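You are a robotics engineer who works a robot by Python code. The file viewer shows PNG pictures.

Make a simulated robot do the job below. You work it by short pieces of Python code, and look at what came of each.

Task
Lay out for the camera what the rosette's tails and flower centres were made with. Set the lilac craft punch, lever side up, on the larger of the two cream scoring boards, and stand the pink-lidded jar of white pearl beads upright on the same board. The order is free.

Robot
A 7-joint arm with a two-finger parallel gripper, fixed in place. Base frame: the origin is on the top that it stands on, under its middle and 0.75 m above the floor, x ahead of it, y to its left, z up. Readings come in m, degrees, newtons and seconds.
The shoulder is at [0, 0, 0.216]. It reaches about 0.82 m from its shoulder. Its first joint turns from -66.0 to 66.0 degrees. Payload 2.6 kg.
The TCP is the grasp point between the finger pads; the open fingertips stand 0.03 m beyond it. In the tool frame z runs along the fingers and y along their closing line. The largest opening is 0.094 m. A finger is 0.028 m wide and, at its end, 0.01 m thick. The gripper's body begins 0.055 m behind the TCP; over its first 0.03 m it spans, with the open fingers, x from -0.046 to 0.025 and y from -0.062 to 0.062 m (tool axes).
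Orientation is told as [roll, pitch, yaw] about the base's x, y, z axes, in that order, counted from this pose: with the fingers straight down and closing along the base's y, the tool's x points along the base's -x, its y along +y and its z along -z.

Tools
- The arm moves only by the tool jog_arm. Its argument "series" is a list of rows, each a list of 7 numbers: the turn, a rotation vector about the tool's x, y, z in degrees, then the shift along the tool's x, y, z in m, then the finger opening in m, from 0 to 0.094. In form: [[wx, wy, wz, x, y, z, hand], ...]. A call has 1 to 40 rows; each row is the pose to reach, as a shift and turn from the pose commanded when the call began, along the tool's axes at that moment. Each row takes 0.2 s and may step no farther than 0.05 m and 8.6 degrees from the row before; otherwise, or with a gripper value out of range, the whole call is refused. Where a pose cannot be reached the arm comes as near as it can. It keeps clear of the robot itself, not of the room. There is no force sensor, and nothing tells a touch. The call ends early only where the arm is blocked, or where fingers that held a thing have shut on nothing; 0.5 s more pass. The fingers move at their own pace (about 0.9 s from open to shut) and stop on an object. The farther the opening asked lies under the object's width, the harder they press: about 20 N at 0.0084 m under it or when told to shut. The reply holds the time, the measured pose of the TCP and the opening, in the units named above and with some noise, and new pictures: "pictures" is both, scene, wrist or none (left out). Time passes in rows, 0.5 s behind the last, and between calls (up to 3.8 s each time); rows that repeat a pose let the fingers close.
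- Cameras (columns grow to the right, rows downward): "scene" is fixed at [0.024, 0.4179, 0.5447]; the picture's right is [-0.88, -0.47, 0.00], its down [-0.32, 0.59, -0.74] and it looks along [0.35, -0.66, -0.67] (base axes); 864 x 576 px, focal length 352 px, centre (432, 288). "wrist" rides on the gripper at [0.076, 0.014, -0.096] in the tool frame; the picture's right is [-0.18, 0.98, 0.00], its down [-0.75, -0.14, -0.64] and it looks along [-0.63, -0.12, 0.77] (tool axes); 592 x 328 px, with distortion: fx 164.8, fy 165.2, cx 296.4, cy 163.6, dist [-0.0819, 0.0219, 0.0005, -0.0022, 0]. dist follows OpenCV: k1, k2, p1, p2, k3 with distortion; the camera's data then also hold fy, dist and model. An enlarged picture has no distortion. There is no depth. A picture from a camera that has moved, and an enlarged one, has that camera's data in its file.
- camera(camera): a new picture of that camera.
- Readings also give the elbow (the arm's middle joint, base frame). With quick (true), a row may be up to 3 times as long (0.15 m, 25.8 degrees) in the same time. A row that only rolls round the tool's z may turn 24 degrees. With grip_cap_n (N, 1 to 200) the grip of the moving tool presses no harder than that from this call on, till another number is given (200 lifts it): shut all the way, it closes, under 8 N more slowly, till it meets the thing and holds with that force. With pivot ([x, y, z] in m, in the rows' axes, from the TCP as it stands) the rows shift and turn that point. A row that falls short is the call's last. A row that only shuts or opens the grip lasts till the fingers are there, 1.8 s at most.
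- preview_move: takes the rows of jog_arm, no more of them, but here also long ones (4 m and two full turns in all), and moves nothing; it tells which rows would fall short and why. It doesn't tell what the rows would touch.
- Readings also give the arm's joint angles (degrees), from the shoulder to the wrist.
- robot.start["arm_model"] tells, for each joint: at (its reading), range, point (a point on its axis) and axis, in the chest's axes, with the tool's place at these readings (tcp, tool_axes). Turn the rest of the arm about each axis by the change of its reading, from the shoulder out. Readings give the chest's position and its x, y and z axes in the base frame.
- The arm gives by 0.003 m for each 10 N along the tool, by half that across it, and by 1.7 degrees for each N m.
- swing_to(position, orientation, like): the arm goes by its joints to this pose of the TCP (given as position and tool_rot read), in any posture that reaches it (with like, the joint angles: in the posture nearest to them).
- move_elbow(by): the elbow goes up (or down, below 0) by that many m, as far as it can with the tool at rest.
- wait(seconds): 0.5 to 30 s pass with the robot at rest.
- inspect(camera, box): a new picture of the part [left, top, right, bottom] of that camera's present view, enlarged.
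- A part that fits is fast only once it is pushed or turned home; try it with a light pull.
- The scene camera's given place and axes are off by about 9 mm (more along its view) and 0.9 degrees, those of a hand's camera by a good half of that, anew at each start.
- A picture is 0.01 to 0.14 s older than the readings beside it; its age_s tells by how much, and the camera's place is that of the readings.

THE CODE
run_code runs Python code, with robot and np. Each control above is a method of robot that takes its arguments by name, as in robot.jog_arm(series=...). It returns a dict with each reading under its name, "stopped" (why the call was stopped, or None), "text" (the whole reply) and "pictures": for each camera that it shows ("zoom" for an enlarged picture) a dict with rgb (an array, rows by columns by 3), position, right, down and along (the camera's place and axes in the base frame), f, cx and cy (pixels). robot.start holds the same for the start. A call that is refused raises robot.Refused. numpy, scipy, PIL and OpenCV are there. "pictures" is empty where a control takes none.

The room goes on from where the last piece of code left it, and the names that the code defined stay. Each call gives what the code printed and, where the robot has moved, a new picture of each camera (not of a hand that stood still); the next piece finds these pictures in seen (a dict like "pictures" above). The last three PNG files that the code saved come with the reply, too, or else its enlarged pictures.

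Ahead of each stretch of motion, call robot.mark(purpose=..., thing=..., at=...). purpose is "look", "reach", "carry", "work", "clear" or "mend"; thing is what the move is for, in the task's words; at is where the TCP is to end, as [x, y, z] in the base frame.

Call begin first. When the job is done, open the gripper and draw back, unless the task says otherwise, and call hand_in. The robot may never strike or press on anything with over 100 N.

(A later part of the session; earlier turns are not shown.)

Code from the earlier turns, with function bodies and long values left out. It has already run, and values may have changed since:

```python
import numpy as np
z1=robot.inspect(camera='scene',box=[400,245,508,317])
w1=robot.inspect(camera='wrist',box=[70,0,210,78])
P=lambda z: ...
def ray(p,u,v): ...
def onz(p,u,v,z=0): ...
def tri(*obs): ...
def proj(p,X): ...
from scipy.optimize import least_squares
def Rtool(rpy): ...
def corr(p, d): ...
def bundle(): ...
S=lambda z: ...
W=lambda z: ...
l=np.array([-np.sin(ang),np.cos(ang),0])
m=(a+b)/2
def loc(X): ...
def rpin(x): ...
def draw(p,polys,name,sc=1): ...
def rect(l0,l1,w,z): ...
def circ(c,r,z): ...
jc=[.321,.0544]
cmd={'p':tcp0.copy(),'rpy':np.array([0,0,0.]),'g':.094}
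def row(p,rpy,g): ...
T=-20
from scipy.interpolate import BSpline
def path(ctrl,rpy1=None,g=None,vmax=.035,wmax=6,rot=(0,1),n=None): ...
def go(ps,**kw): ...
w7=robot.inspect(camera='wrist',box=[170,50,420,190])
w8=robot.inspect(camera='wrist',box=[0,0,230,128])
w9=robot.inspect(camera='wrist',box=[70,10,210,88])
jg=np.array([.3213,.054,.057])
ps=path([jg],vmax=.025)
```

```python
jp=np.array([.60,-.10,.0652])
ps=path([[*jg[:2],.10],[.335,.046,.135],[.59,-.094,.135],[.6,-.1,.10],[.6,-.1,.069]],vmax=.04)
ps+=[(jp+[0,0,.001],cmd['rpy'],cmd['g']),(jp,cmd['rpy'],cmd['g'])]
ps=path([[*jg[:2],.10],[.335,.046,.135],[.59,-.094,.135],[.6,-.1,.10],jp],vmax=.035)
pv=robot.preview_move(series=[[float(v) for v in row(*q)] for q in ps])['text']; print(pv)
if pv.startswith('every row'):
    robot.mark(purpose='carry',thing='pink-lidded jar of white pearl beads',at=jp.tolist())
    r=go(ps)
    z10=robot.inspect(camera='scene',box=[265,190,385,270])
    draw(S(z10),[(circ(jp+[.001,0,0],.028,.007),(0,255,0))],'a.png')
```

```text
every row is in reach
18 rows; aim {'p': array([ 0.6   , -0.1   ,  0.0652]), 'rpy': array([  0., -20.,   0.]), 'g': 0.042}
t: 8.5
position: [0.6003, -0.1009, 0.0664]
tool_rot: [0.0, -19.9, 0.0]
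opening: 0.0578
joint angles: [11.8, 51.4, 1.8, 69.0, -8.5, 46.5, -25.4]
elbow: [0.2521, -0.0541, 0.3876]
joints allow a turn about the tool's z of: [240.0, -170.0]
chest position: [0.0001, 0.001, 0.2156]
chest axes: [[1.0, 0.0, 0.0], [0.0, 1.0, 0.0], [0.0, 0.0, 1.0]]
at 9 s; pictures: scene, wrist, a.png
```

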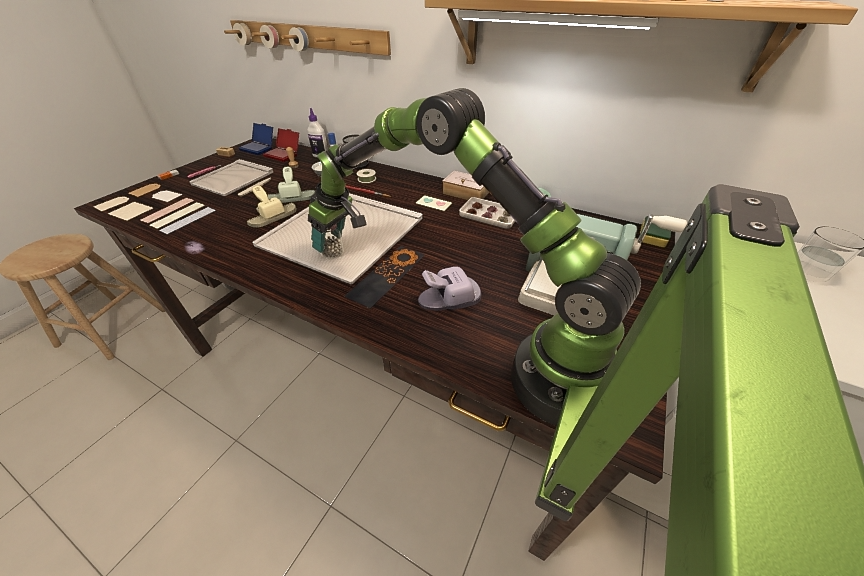

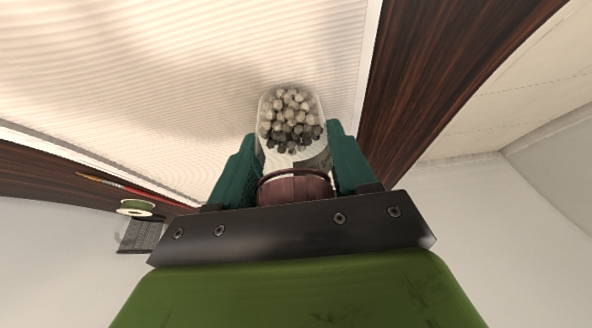

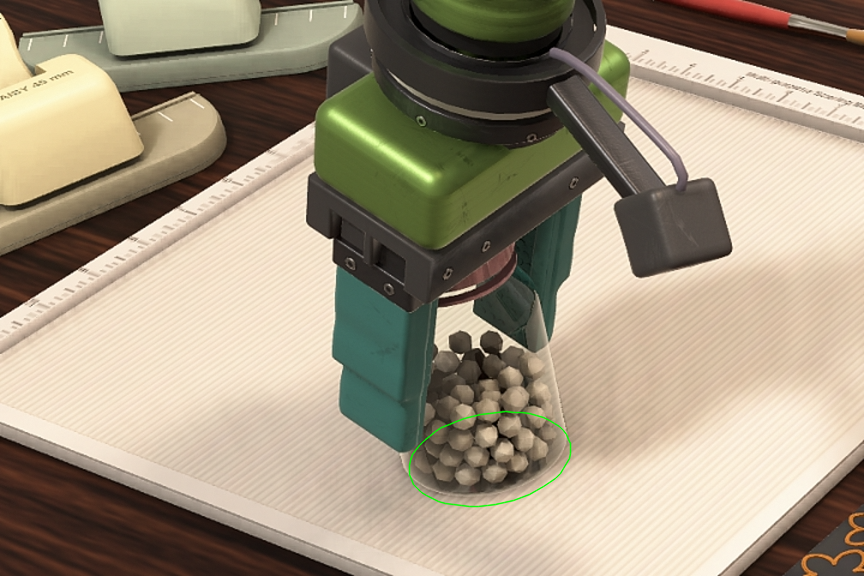

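```python
pg=m-l*.013+[0,0,.046]; YP=47.6
robot.mark(purpose='clear',thing='pink-lidded jar of white pearl beads',at=[.572,-.1,.145])
r=go([(jp,cmd['rpy'],.094)]+path([[.572,-.1,.145]],g=.094,vmax=.035))
ps=path([[.54,-.1,.175],[.30,-.108,.19],[*pg[:2],.165],[*pg[:2],.12]],[0,T,YP],vmax=.042,wmax=7.5,rot=(.05,.95))
pv=robot.preview_move(series=[[float(v) for v in row(*q)] for q in ps+[(pg,[0,T,YP],.094)]])['text']; print(pv)
if pv.startswith('every row') and not r['stopped']:
    robot.mark(purpose='reach',thing='lilac craft punch',at=pg.tolist())
    r=go(ps)
    w10=robot.inspect(camera='wrist',box=[150,20,450,186])
    pp=[(rect(-.045,.02,.037,.013),(255,0,0)),(rect(0,.0001,.016,.054),(0,255,0)),(rect(.0063,.0064,.0364,.0396),(0,0,255)),(rect(-.016,.010,.047,.018),(255,255,0))]
    draw(W(w10),pp,'a.png',1.5)
```

```text
5 rows; aim {'p': array([ 0.572, -0.1  ,  0.145]), 'rpy': array([  0., -20.,   0.]), 'g': 0.094}
t: 10.5
position: [0.5708, -0.1007, 0.1456]
tool_rot: [0.0, -19.9, 0.0]
opening: 0.0936
joint angles: [12.4, 39.8, 1.6, 74.7, -10.2, 53.6, -27.8]
elbow: [0.2173, -0.0498, 0.4371]
joints allow a turn about the tool's z of: [250.0, -170.0]
chest position: [0.0001, 0.001, 0.2156]
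chest axes: [[1.0, 0.0, 0.0], [0.0, 1.0, 0.0], [0.0, 0.0, 1.0]]
every row is in reach
14 rows; aim {'p': array([ 0.261 , -0.1103,  0.12  ]), 'rpy': array([  0. , -20. ,  47.6]), 'g': 0.094}
t: 13.7
position: [0.2605, -0.1106, 0.1203]
tool_rot: [-0.1, -20.3, 47.4]
opening: 0.0936
joint angles: [43.8, 3.2, 6.9, 136.0, 16.9, 49.7, -120.0]
elbow: [0.0358, -0.0273, 0.5215]
joints allow a turn about the tool's z of: [290.0, -50.0]
chest position: [0.0001, 0.001, 0.2156]
chest axes: [[1.0, 0.0, 0.0], [0.0, 1.0, 0.0], [0.0, 0.0, 1.0]]
at 14 s; pictures: scene, wrist, a.png
```

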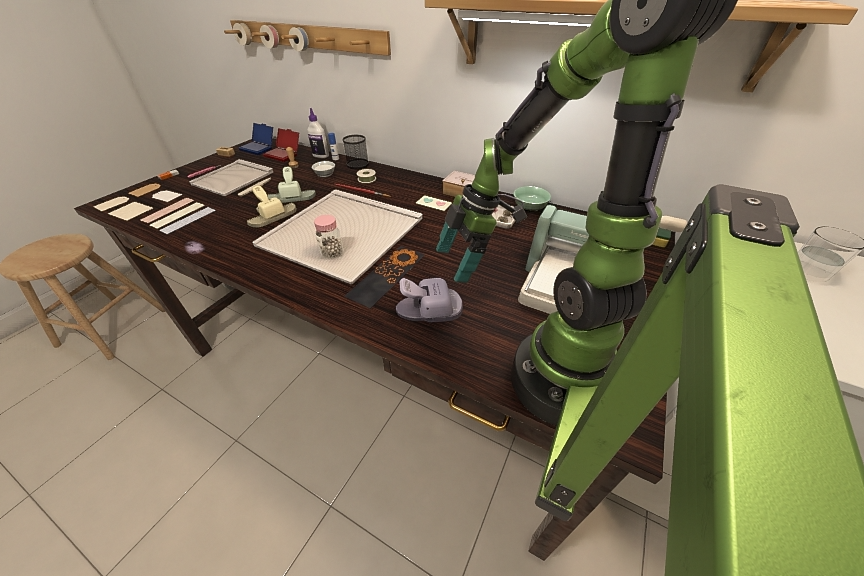

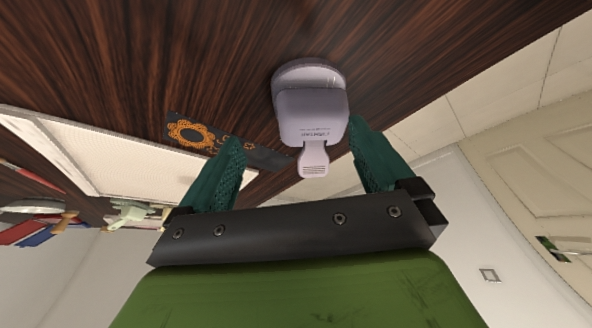

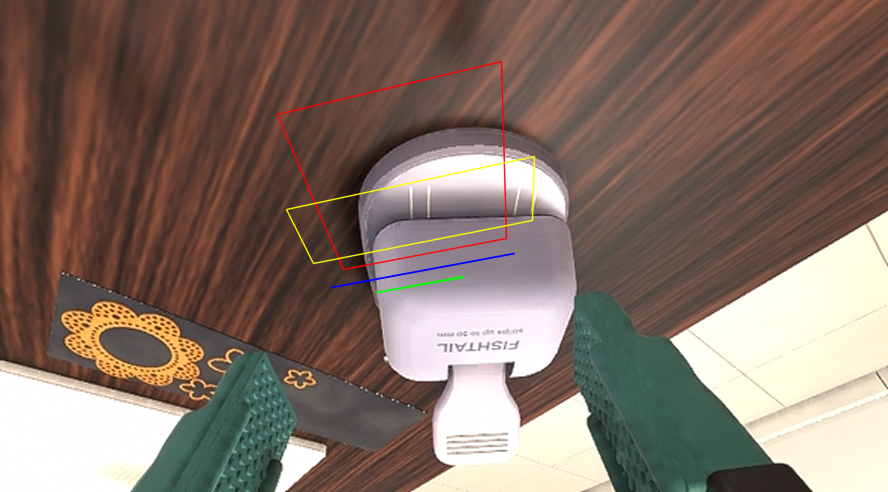

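```python
z11=robot.inspect(camera='scene',box=[378,260,486,332])
w11=robot.inspect(camera='wrist',box=[235,100,395,189])
z12=robot.inspect(camera='scene',box=[290,190,500,330])
print(np.array([q[0] for q in ps]))
```

```text
[[ 0.5686 -0.1     0.1478]
 [ 0.5575 -0.1002  0.1546]
 [ 0.5379 -0.1006  0.1622]
 [ 0.5109 -0.1013  0.169 ]
 [ 0.4779 -0.1022  0.1744]
 [ 0.4408 -0.1034  0.1781]
 [ 0.4017 -0.1047  0.1801]
 [ 0.3625 -0.1061  0.1803]
 [ 0.3253 -0.1075  0.1784]
 [ 0.2926 -0.1088  0.1722]
 [ 0.2698 -0.1098  0.1568]
 [ 0.2623 -0.1102  0.1374]
 [ 0.2611 -0.1103  0.1244]
 [ 0.261  -0.1103  0.12  ]]
at 14 s; pictures: 035_zoom.png, 036_zoom.png, 037_zoom.png
```

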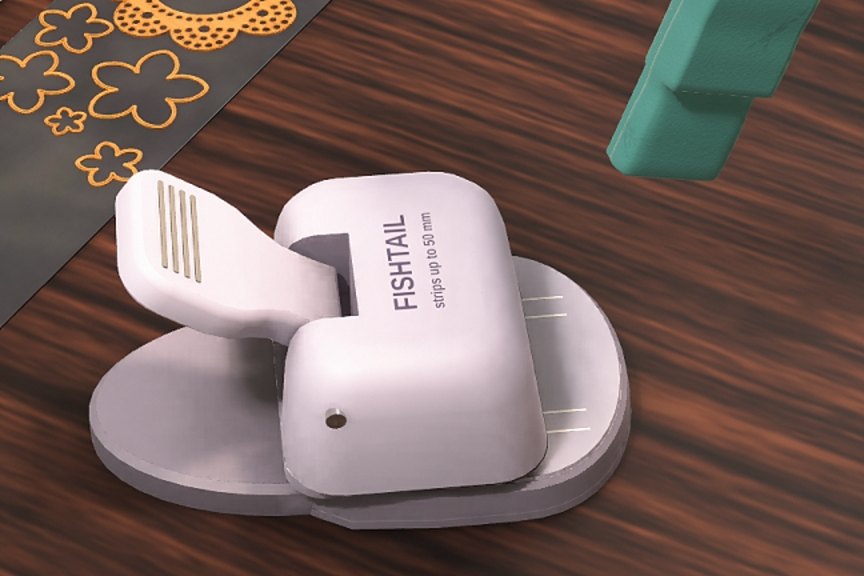

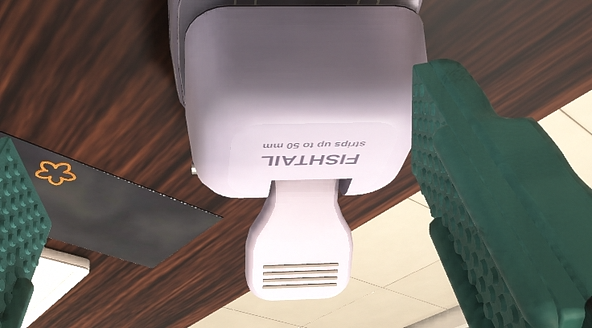

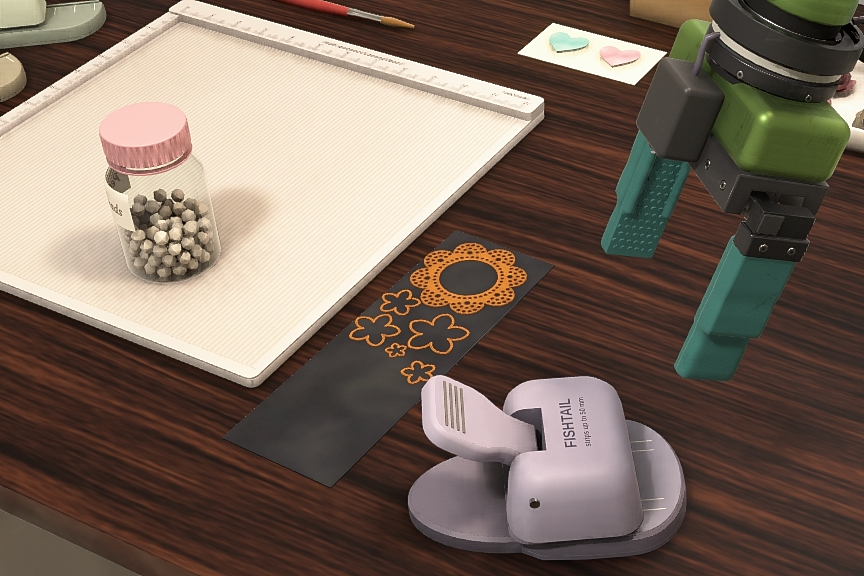

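```python
obs=[(S(z11),(348,233),(0,.016,.0543)),(S(z11),(358,316),(0,-.016,.0543)),(S(z11),(336,421),(.0063,-.0364,.0396)),
(S(z11),(160,181),(.047,.016,.076)),(S(z11),(166,268),(.047,-.016,.076)),
(W(w11),(272,180),(0,.016,.0543)),(W(w11),(352,178),(0,-.016,.0543)),(W(w11),(262,287),(.047,.016,.076)),(W(w11),(337,285),(.047,-.016,.076))]
def fitpunch(obs,x0,z=0):
    def rs(x):
        L=np.array([np.cos(x[2]),np.sin(x[2]),0]);E=np.array([np.sin(x[2]),-np.cos(x[2]),0]);out=[]
        for p,uv,q in obs:
            X=np.array([x[0],x[1],z+q[2]])+L*q[0]+E*q[1]
            out.append((proj(p,X)-uv)/p['f']*((X-p['position'])@p['along'])*1000)
        return np.concatenate(out)
    return least_squares(rs,x0)
f=fitpunch(obs,[.3,-.06,.6]); print(f.x[:2],np.degrees(f.x[2]),f.fun.round(1))
f2=fitpunch(obs[:5],[.3,-.06,.6]); print(f2.x[:2],np.degrees(f2.x[2]))
f2=fitpunch(obs[5:],[.3,-.06,.6]); print(f2.x[:2],np.degrees(f2.x[2]))
print('moved',np.linalg.norm(f.x[:2]-m[:2]))
print('sheet',onz(S(z12),224,438,.001),onz(S(z12),555,265,.001),'board',onz(S(z12),254,387,0),'jar lid',onz(S(z12),143,124,.103))
```

```text
[ 0.2991 -0.0315] 34.09246176219625 [ 0.3 -0.1  0.2  0.7  1.3 -0.1 -0.1  0.1 -0.7 -0.  -0.6  0.5  0.9  0.8
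 -0.2  0.3 -0.6  0.2]
[ 0.2993 -0.0315] 33.748616848598466
[ 0.2985 -0.0322] 34.64042597130615
moved 0.07514096685289155
sheet [0.4784 0.0074 0.001 ] [ 0.397  -0.2138  0.001 ] board [ 0.4911 -0.0346  0.    ] jar lid [ 0.6034 -0.1015  0.103 ]
at 14 s; pictures: none, as the robot has not moved
```

```python
m=np.array([*f.x[:2],0]); YP=float(np.degrees(f.x[2])); l=np.array([np.cos(f.x[2]),np.sin(f.x[2]),0]); e=np.array([l[1],-l[0],0])
pg=m-l*.013+[0,0,.046]
ps=path([[*pg[:2],.122],[*pg[:2],.10]],[0,T,YP],vmax=.028)
pv=robot.preview_move(series=[[float(v) for v in row(*q)] for q in ps+[(pg,[0,T,YP],.094)]])['text']; print(pv)
if pv.startswith('every row'):
    robot.mark(purpose='reach',thing='lilac craft punch',at=pg.tolist())
    r=go(ps)
    w10=robot.inspect(camera='wrist',box=[150,10,450,176])
    pp=[(rect(-.045,.02,.037,.013),(255,0,0)),(rect(0,.0001,.016,.054),(0,255,0)),(rect(.0063,.0064,.0364,.0396),(0,0,255)),(rect(-.016,.010,.047,.018),(255,255,0))]
    draw(W(w10),pp,'a.png',1.5)
```

```text
every row is in reach
5 rows; aim {'p': array([ 0.2884, -0.0388,  0.1   ]), 'rpy': array([  0.    , -20.    ,  34.0925]), 'g': 0.094}
t: 15.3
position: [0.2874, -0.0395, 0.1008]
tool_rot: [-0.2, -20.0, 34.1]
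opening: 0.0936
joint angles: [33.4, 2.3, 15.4, 142.0, 25.9, 31.6, -89.4]
elbow: [0.0368, -0.0147, 0.5222]
joints allow a turn about the tool's z of: [260.0, -80.0]
chest position: [0.0001, 0.001, 0.2156]
chest axes: [[1.0, 0.0, 0.0], [0.0, 1.0, 0.0], [0.0, 0.0, 1.0]]
at 15 s; pictures: scene, wrist, a.png
```

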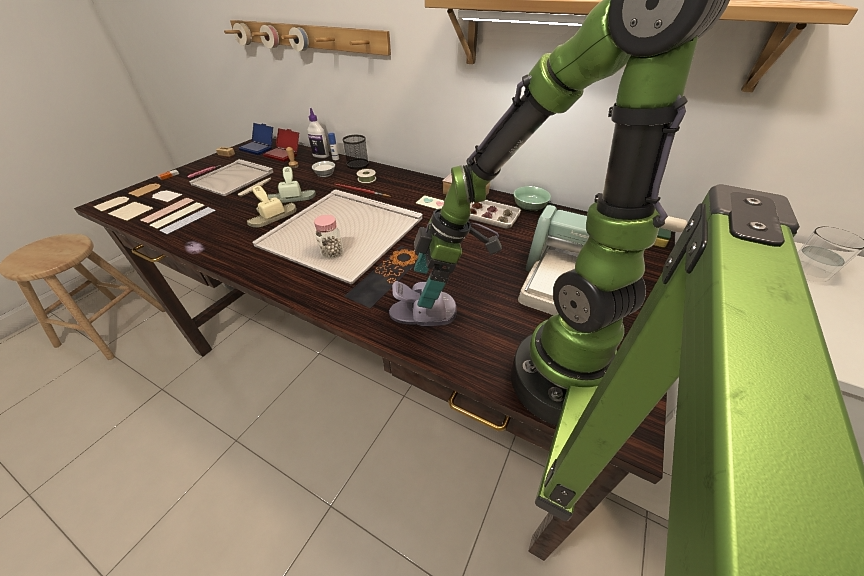

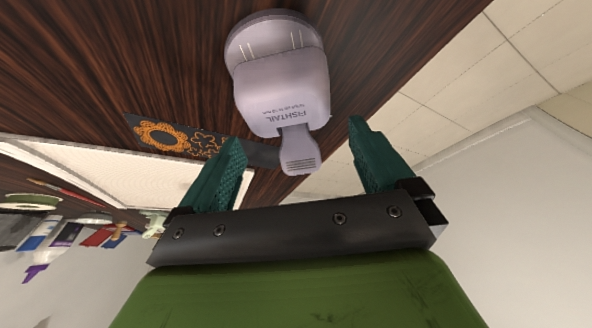

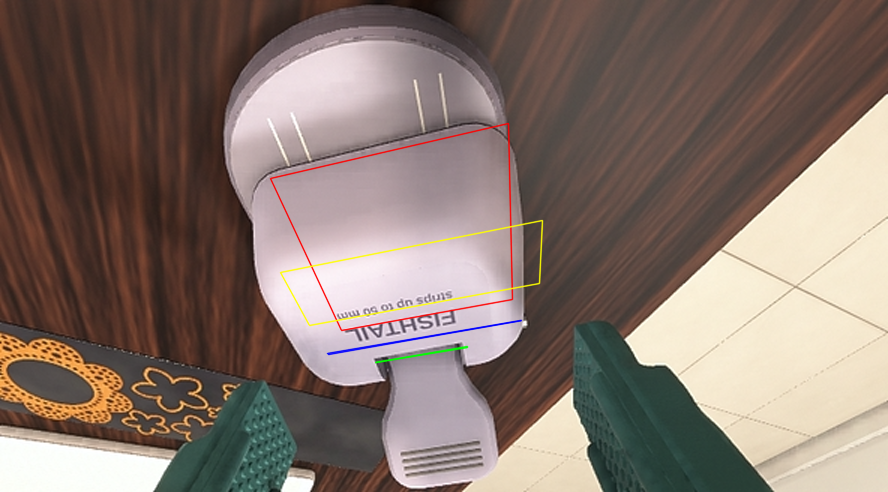

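```python
pg=m-l*.0125+[0,0,.045]
robot.mark(purpose='reach',thing='lilac craft punch',at=pg.tolist())
r=go(path([pg],vmax=.02)+[(pg,cmd['rpy'],.056)])
z13=robot.inspect(camera='scene',box=[370,250,490,330])
w12=robot.inspect(camera='wrist',box=[150,50,450,216])
```

```text
5 rows; aim {'p': array([ 0.2888, -0.0385,  0.045 ]), 'rpy': array([  0.    , -20.    ,  34.0925]), 'g': 0.056}
t: 17.0
position: [0.2893, -0.0391, 0.0445]
tool_rot: [0.0, -20.0, 34.1]
opening: 0.0863
joint angles: [36.8, 14.7, 19.6, 143.8, 43.5, 16.9, -102.3]
elbow: [0.0886, -0.0552, 0.5087]
joints allow a turn about the tool's z of: [300.0, -110.0]
chest position: [0.0001, 0.001, 0.2156]
chest axes: [[1.0, 0.0, 0.0], [0.0, 1.0, 0.0], [0.0, 0.0, 1.0]]
at 17 s; pictures: scene, wrist, 043_zoom.png, 044_zoom.png
```

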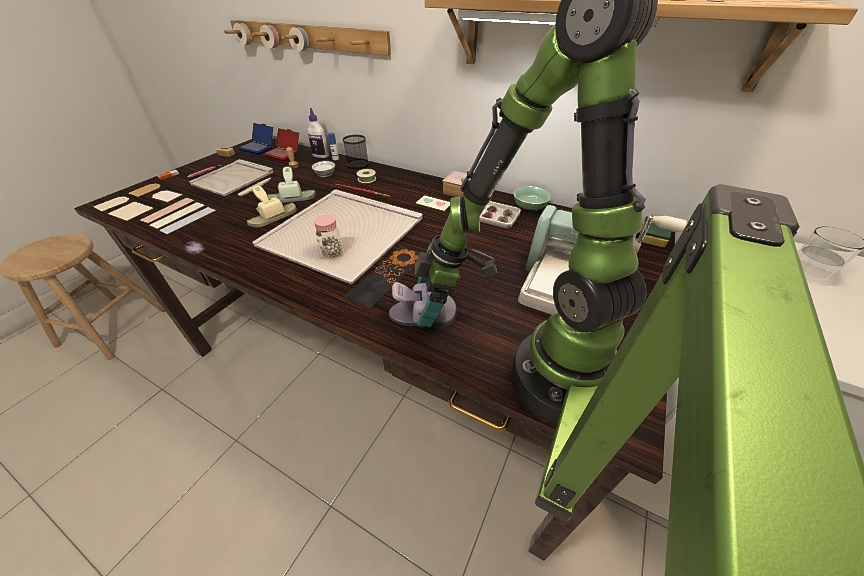

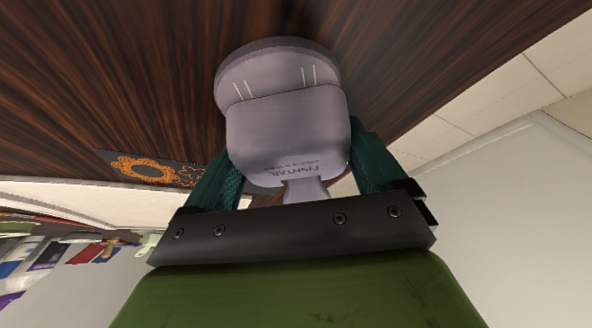

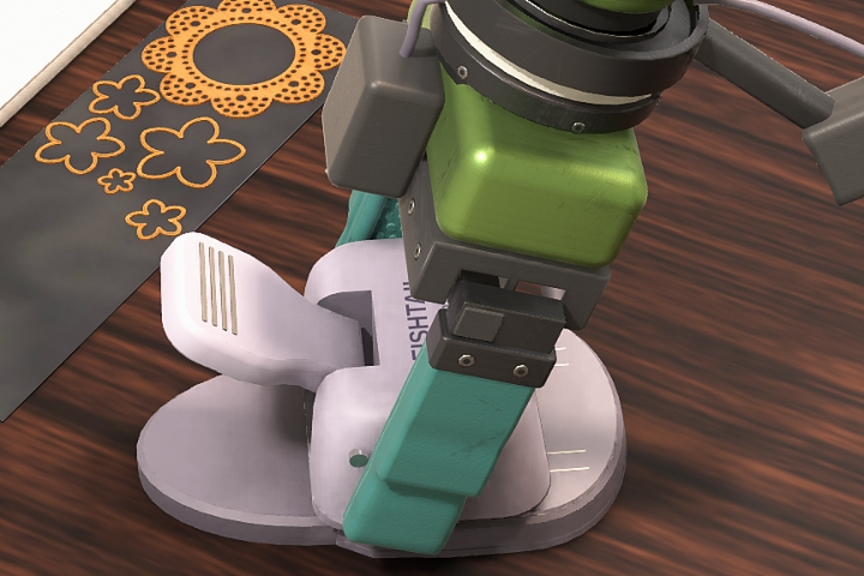

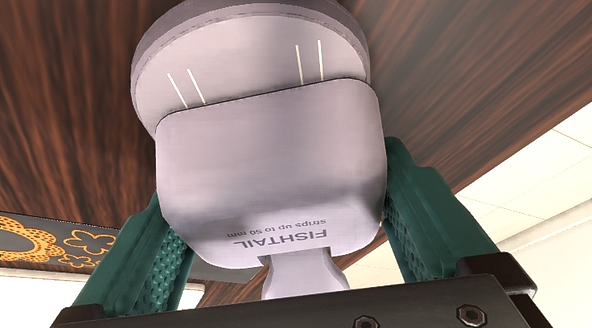

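```python
c=robot.camera(camera='wrist'); print(c['text'], {k:v for k,v in c.items() if k not in('pictures','text')})
w12=robot.inspect(camera='wrist',box=[150,50,450,216])
```

```text
taken {'stopped': None, 'taken': ''}
at 17 s; pictures: 047_zoom.png
```

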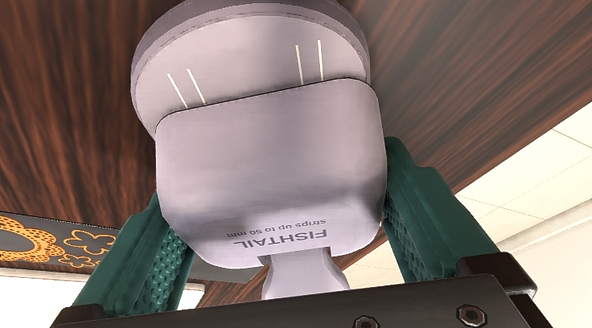

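```python
r=robot.wait(seconds=.5); print(r['text'])
w12=robot.inspect(camera='wrist',box=[150,50,450,216])
z13=robot.inspect(camera='scene',box=[370,250,490,330])
```

```text
t: 17.5
position: [0.2893, -0.0391, 0.0445]
tool_rot: [0.1, -20.0, 34.0]
opening: 0.0865
joint angles: [36.8, 14.7, 19.6, 143.8, 43.5, 16.9, -102.3]
elbow: [0.0886, -0.0552, 0.5087]
chest position: [0.0001, 0.001, 0.2156]
chest axes: [[1.0, 0.0, 0.0], [0.0, 1.0, 0.0], [0.0, 0.0, 1.0]]
at 18 s; pictures: scene, wrist, 049_zoom.png, 050_zoom.png
```

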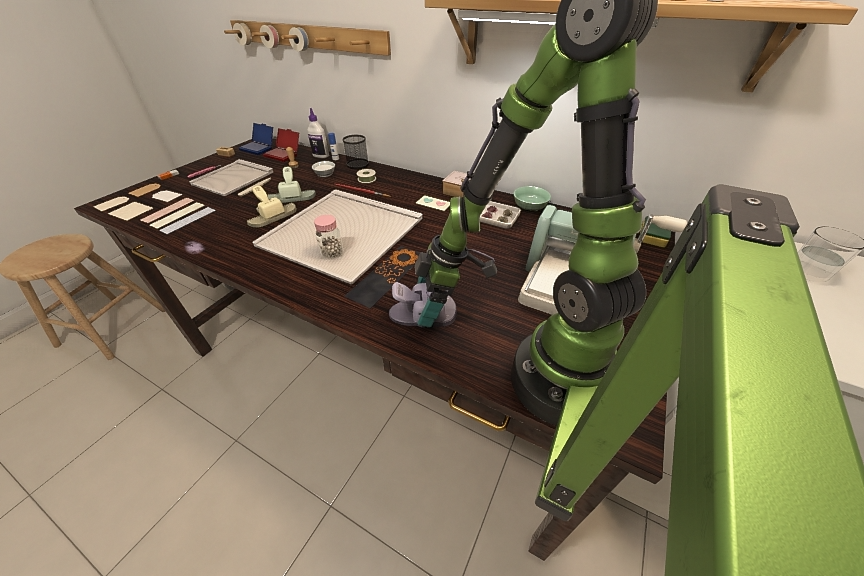

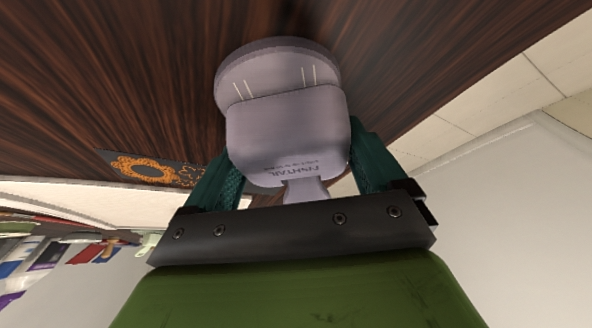

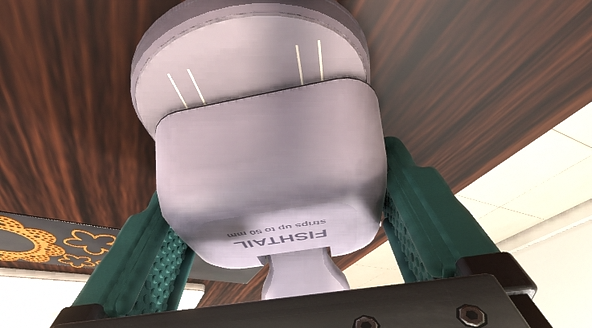

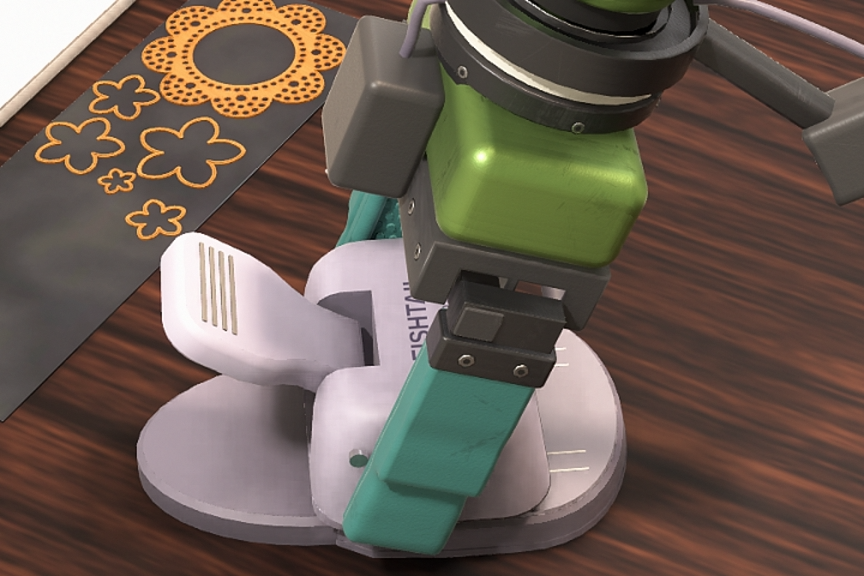

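```python
z14=robot.inspect(camera='scene',box=[405,298,459,334])
w13=robot.inspect(camera='wrist',box=[290,70,400,150])
w14=robot.inspect(camera='wrist',box=[180,80,290,180])
# guide marks on the front ledge
for a_,b_ in [((588,429),(440/1.5,73/1.5)),((585,409),(416/1.5,80/1.5)),((567,314),(292/1.5,112/1.5)),((563,297),(268/1.5,119/1.5))]:
    X,er=tri((S(z11),*a_),(W(w10),*b_)); print(loc(X),er)
# side silhouettes as lines e(z)
for nm,p,uv in [('w12 base L',W(w12),(131,85)),('w12 base L2',W(w12),(152,137)),('w12 base R',W(w12),(371,65)),('w12 body L',W(w12),(155,140)),('w12 body L2',W(w12),(157,195)),('w12 body R',W(w12),(380,105)),('w12 body R2',W(w12),(387,170)),('w10 base L',W(w10),(224/1.5,150/1.5)),('w10 base L2',W(w10),(248/1.5,230/1.5)),('w10 base R',W(w10),(508/1.5,115/1.5)),('z11 base low',S(z11),(440,528)),('z11 base top',S(z11),(440,500)),('z11 body low',S(z11),(440,489))]:
    print(nm,[loc(onz(p,*uv,z)).round(4).tolist() for z in (0,.007,.014,.025,.04)])
```

```text
[-0.0591 -0.019   0.0111] [0.0009, 0.0009]
[-0.0592 -0.0123  0.0117] [0.0008, 0.0008]
[-0.059   0.0236  0.0118] [0.0007, 0.0007]
[-0.0588  0.031   0.0113] [0.0005, 0.0005]
w12 base L [[-0.051, 0.048, 0.0], [-0.055, 0.0438, 0.007], [-0.059, 0.0397, 0.014], [-0.0653, 0.0331, 0.025], [-0.0738, 0.0242, 0.04]]
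w12 base L2 [[-0.0258, 0.0545, 0.0], [-0.0314, 0.0499, 0.007], [-0.0371, 0.0453, 0.014], [-0.0459, 0.0381, 0.025], [-0.058, 0.0283, 0.04]]
w12 base R [[-0.0393, -0.0428, 0.0], [-0.0441, -0.041, 0.007], [-0.0488, -0.0393, 0.014], [-0.0563, -0.0366, 0.025], [-0.0665, -0.0329, 0.04]]
w12 body L [[-0.0239, 0.0541, 0.0], [-0.0296, 0.0496, 0.007], [-0.0354, 0.045, 0.014], [-0.0444, 0.0378, 0.025], [-0.0567, 0.028, 0.04]]
w12 body L2 [[0.0144, 0.0754, 0.0], [0.0062, 0.0695, 0.007], [-0.002, 0.0635, 0.014], [-0.015, 0.0542, 0.025], [-0.0327, 0.0414, 0.04]]
w12 body R [[-0.02, -0.0479, 0.0], [-0.026, -0.0458, 0.007], [-0.032, -0.0438, 0.014], [-0.0414, -0.0405, 0.025], [-0.0543, -0.0361, 0.04]]
w12 body R2 [[0.0253, -0.0558, -0.0], [0.0164, -0.0532, 0.007], [0.0074, -0.0506, 0.014], [-0.0066, -0.0466, 0.025], [-0.0258, -0.0411, 0.04]]
w10 base L [[-0.0499, 0.0519, 0.0], [-0.0527, 0.0489, 0.007], [-0.0554, 0.046, 0.014], [-0.0597, 0.0413, 0.025], [-0.0656, 0.0349, 0.04]]
w10 base L2 [[-0.0233, 0.0584, 0.0], [-0.0272, 0.0552, 0.007], [-0.0311, 0.0519, 0.014], [-0.0372, 0.0468, 0.025], [-0.0456, 0.0398, 0.04]]
w10 base R [[-0.0413, -0.0389, -0.0], [-0.0445, -0.0379, 0.007], [-0.0476, -0.037, 0.014], [-0.0525, -0.0355, 0.025], [-0.0591, -0.0335, 0.04]]
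z11 base low [[-0.0177, -0.0386, 0.0], [-0.0172, -0.0448, 0.007], [-0.0166, -0.0511, 0.014], [-0.0156, -0.0609, 0.025], [-0.0144, -0.0743, 0.04]]
z11 base top [[-0.0187, -0.029, 0.0], [-0.0181, -0.0354, 0.007], [-0.0175, -0.0417, 0.014], [-0.0166, -0.0517, 0.025], [-0.0153, -0.0654, 0.04]]
z11 body low [[-0.0191, -0.0252, 0.0], [-0.0185, -0.0316, 0.007], [-0.0179, -0.038, 0.014], [-0.0169, -0.0481, 0.025], [-0.0156, -0.0618, 0.04]]
at 18 s; pictures: 052_zoom.png, 053_zoom.png, 054_zoom.png
```

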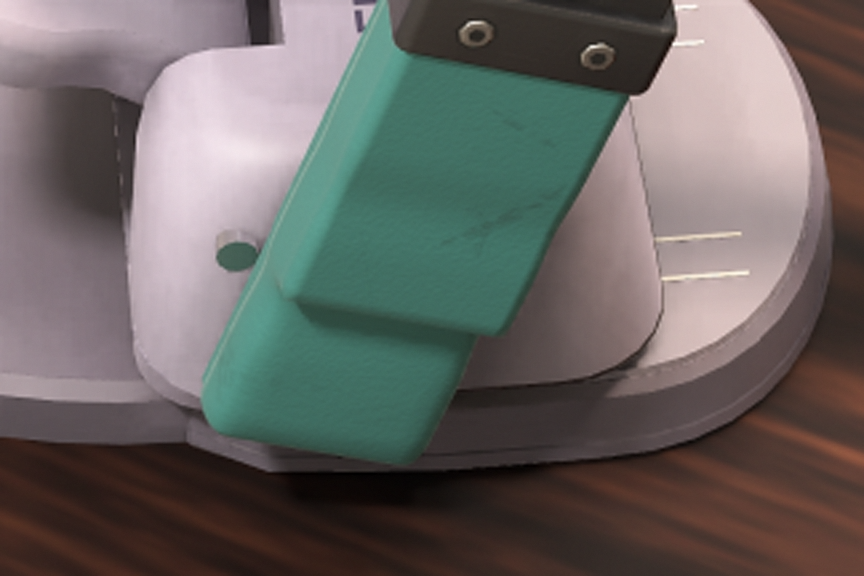

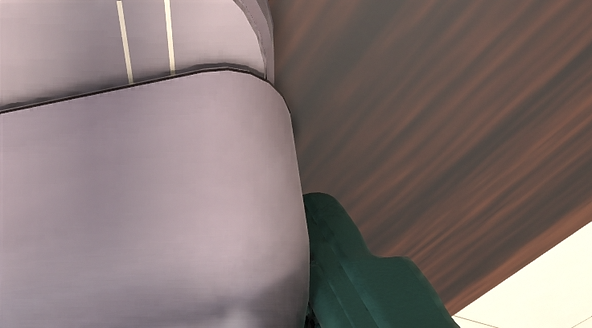

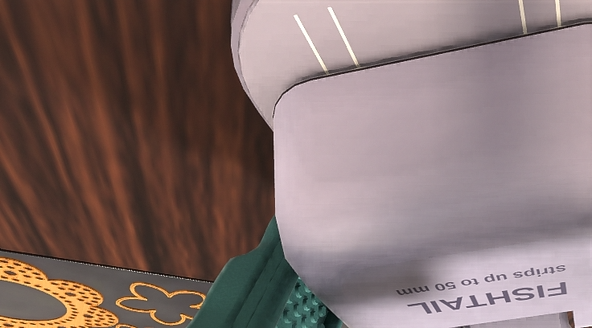

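```python
pp_=np.array([.595,-.24,.0512])
ps=path([[*pg[:2],.07],[pg[0]+.006,pg[1]-.006,.085]],vmax=.018)
pv=robot.preview_move(series=[[float(v) for v in row(*q)] for q in ps+[([.45,-.21,.11],[0,T,10],.056),(pp_+[0,0,.04],[0,T,0],.056),(pp_,[0,T,0],.056)]])['text']; print(pv)
if pv.startswith('every row'):
    robot.mark(purpose='carry',thing='lilac craft punch',at=pp_.tolist())
    r=go(ps)
    w15=robot.inspect(camera='wrist',box=[150,50,450,216])
    z15=robot.inspect(camera='scene',box=[370,245,490,325])
```

```text
every row is in reach
4 rows; aim {'p': array([ 0.2948, -0.0445,  0.085 ]), 'rpy': array([  0.    , -20.    ,  34.0925]), 'g': 0.056}
t: 18.6
position: [0.2954, -0.044, 0.0847]
tool_rot: [0.2, -20.0, 34.0]
opening: 0.0865
joint angles: [32.9, 6.8, 14.2, 141.0, 29.0, 28.3, -92.3]
elbow: [0.0555, -0.0243, 0.5225]
joints allow a turn about the tool's z of: [270.0, -90.0]
chest position: [0.0001, 0.001, 0.2156]
chest axes: [[1.0, 0.0, 0.0], [0.0, 1.0, 0.0], [0.0, 0.0, 1.0]]
at 19 s; pictures: scene, wrist, 057_zoom.png, 058_zoom.png
```

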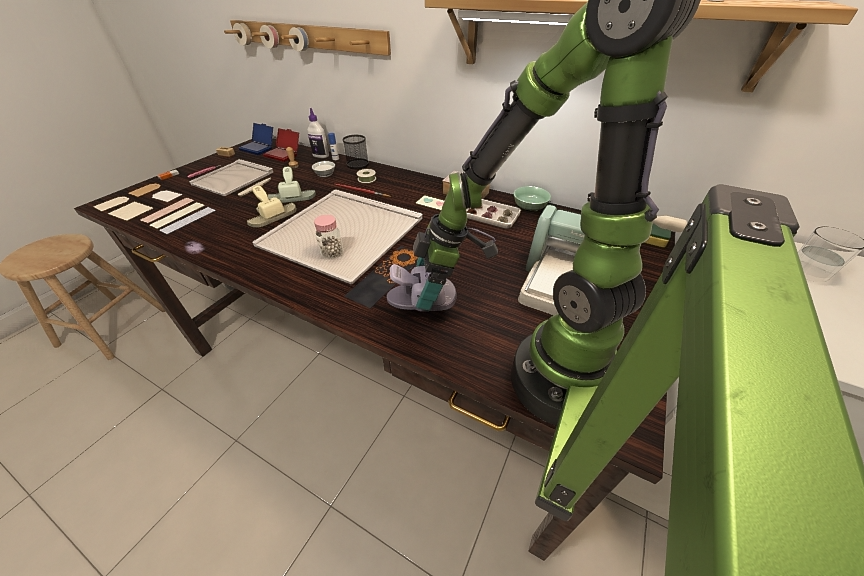

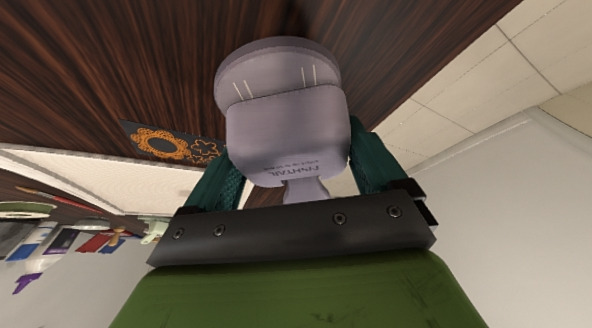

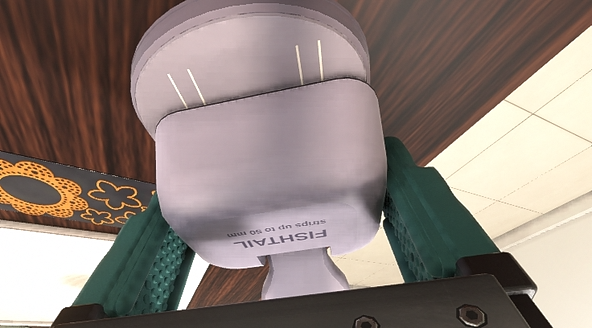

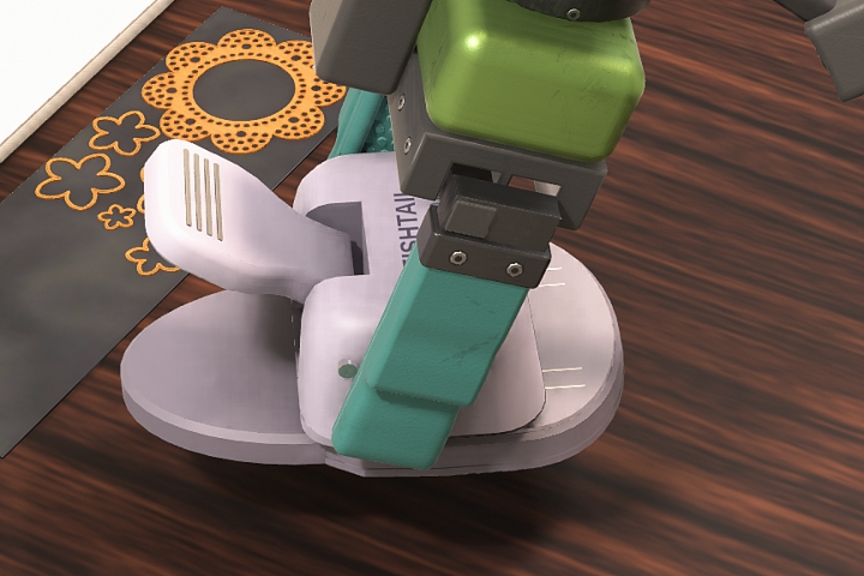

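```python
pp_=np.array([.595,-.24,.0512])
ps=path([[.33,-.09,.105],[.46,-.22,.108],[.59,-.24,.104],[.595,-.24,.08],pp_],[0,T,0],vmax=.034,rot=(0,.8))
pv=robot.preview_move(series=[[float(v) for v in row(*q)] for q in ps])['text']; print(pv)
if pv.startswith('every row'):
    robot.mark(purpose='carry',thing='lilac craft punch',at=pp_.tolist())
    r=go(ps)
    w16=robot.inspect(camera='wrist',box=[150,50,450,216])
    z16=robot.inspect(camera='scene',box=[295,175,430,265])
```

```text
every row is in reach
19 rows; aim {'p': array([ 0.595 , -0.24  ,  0.0512]), 'rpy': array([  0., -20.,   0.]), 'g': 0.056}
t: 22.6
position: [0.5957, -0.2404, 0.0553]
tool_rot: [0.0, -20.0, 0.1]
opening: 0.0865
joint angles: [21.5, 61.1, -6.9, 52.8, 3.2, 57.4, -49.3]
elbow: [0.2655, -0.1082, 0.3435]
joints allow a turn about the tool's z of: [250.0, -140.0]
chest position: [0.0001, 0.001, 0.2156]
chest axes: [[1.0, 0.0, 0.0], [0.0, 1.0, 0.0], [0.0, 0.0, 1.0]]
at 23 s; pictures: scene, wrist, 062_zoom.png, 063_zoom.png
```

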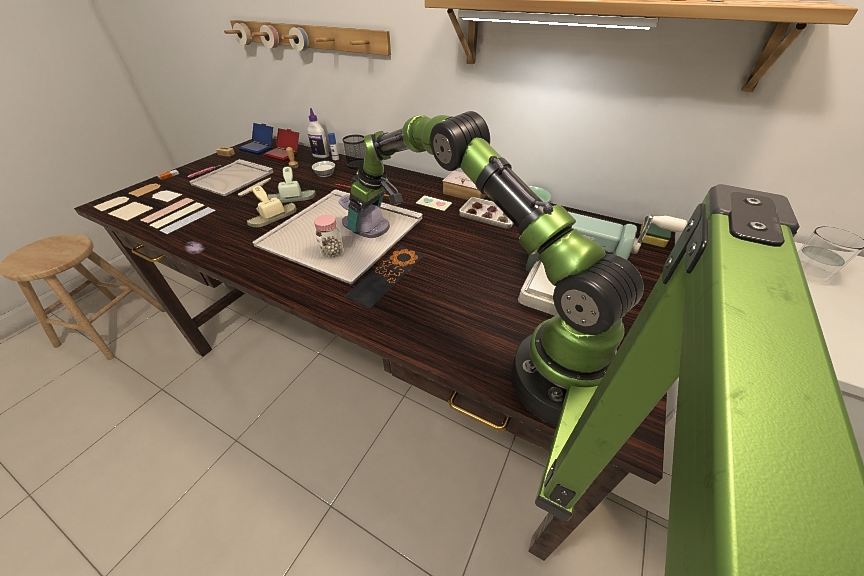

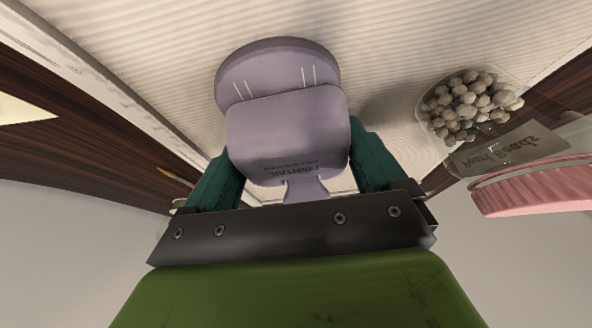

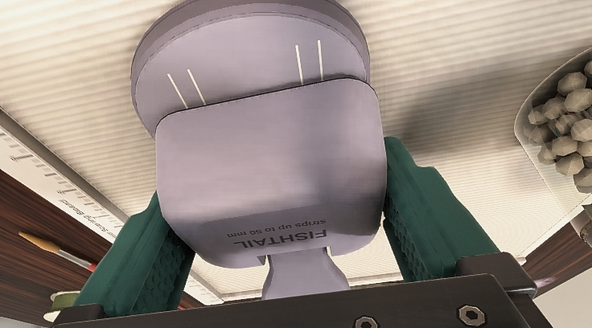

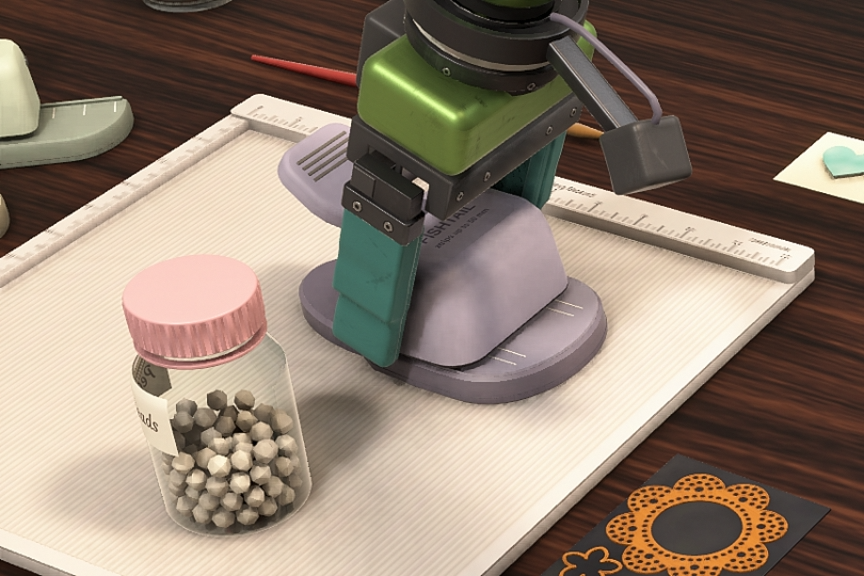

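```python
end=[.53,-.235,.21]
robot.mark(purpose='clear',thing='lilac craft punch',at=end)
p1=pp_+[0,0,.0033]
keep=cmd['p'].copy(); cmd['p']=p1
ps=path([[.595,-.24,.11],[.59,-.24,.16],end],g=.094,vmax=.033); cmd['p']=keep
r=go([(p1,cmd['rpy'],.056),(p1,cmd['rpy'],.094)]+ps)
z17=robot.inspect(camera='scene',box=[245,170,440,300])
z18=robot.inspect(camera='scene',box=[295,185,415,265])
w17=robot.inspect(camera='wrist',box=[150,30,450,196])
print('jar lid',onz(S(z18),*proj(S(z18),[.602,-.101,.105]),.105))
```

```text
11 rows; aim {'p': array([ 0.53 , -0.235,  0.21 ]), 'rpy': array([  0., -20.,   0.]), 'g': 0.094}
t: 25.5
position: [0.5305, -0.2347, 0.2115]
tool_rot: [0.0, -20.0, 0.1]
opening: 0.0939
joint angles: [21.9, 37.8, -8.6, 66.0, -2.4, 70.0, -53.8]
elbow: [0.194, -0.0816, 0.4455]
joints allow a turn about the tool's z of: [290.0, -130.0]
chest position: [0.0001, 0.001, 0.2156]
chest axes: [[1.0, 0.0, 0.0], [0.0, 1.0, 0.0], [0.0, 0.0, 1.0]]
jar lid [ 0.602 -0.101  0.105]
at 25 s; pictures: scene, wrist, 066_zoom.png, 067_zoom.png, 068_zoom.png
```

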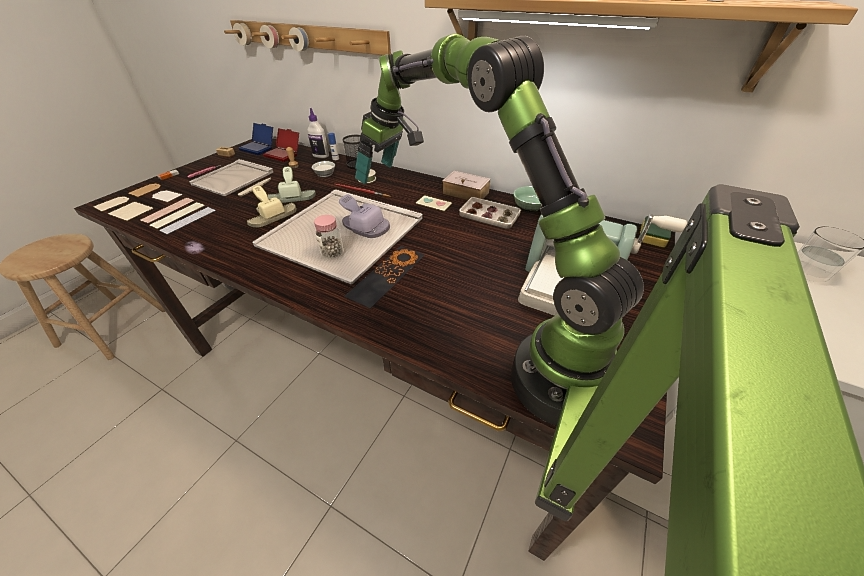

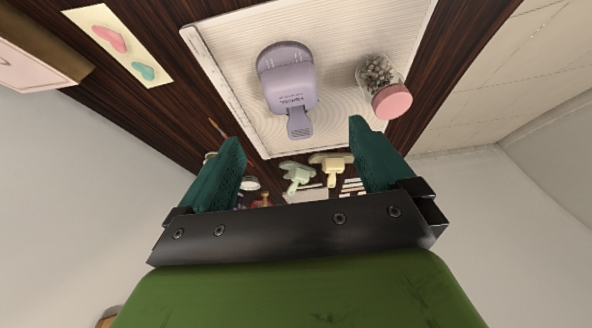

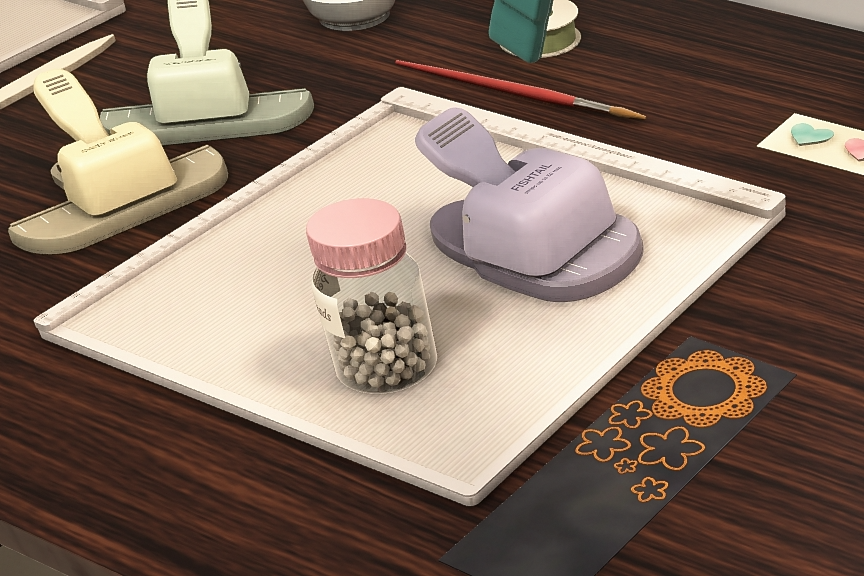

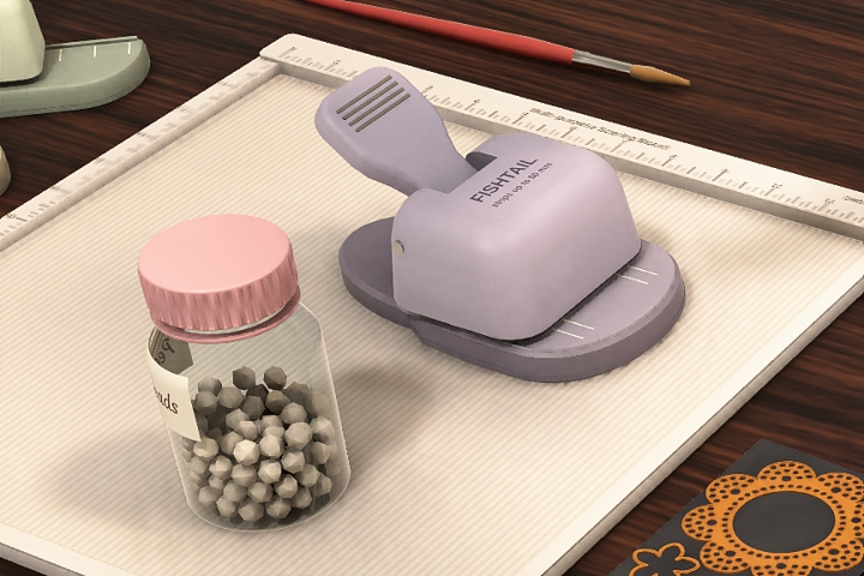

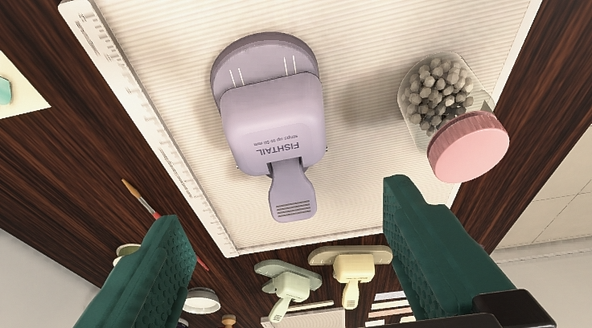

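Request:
hand_in()

```text
Handed in.
```

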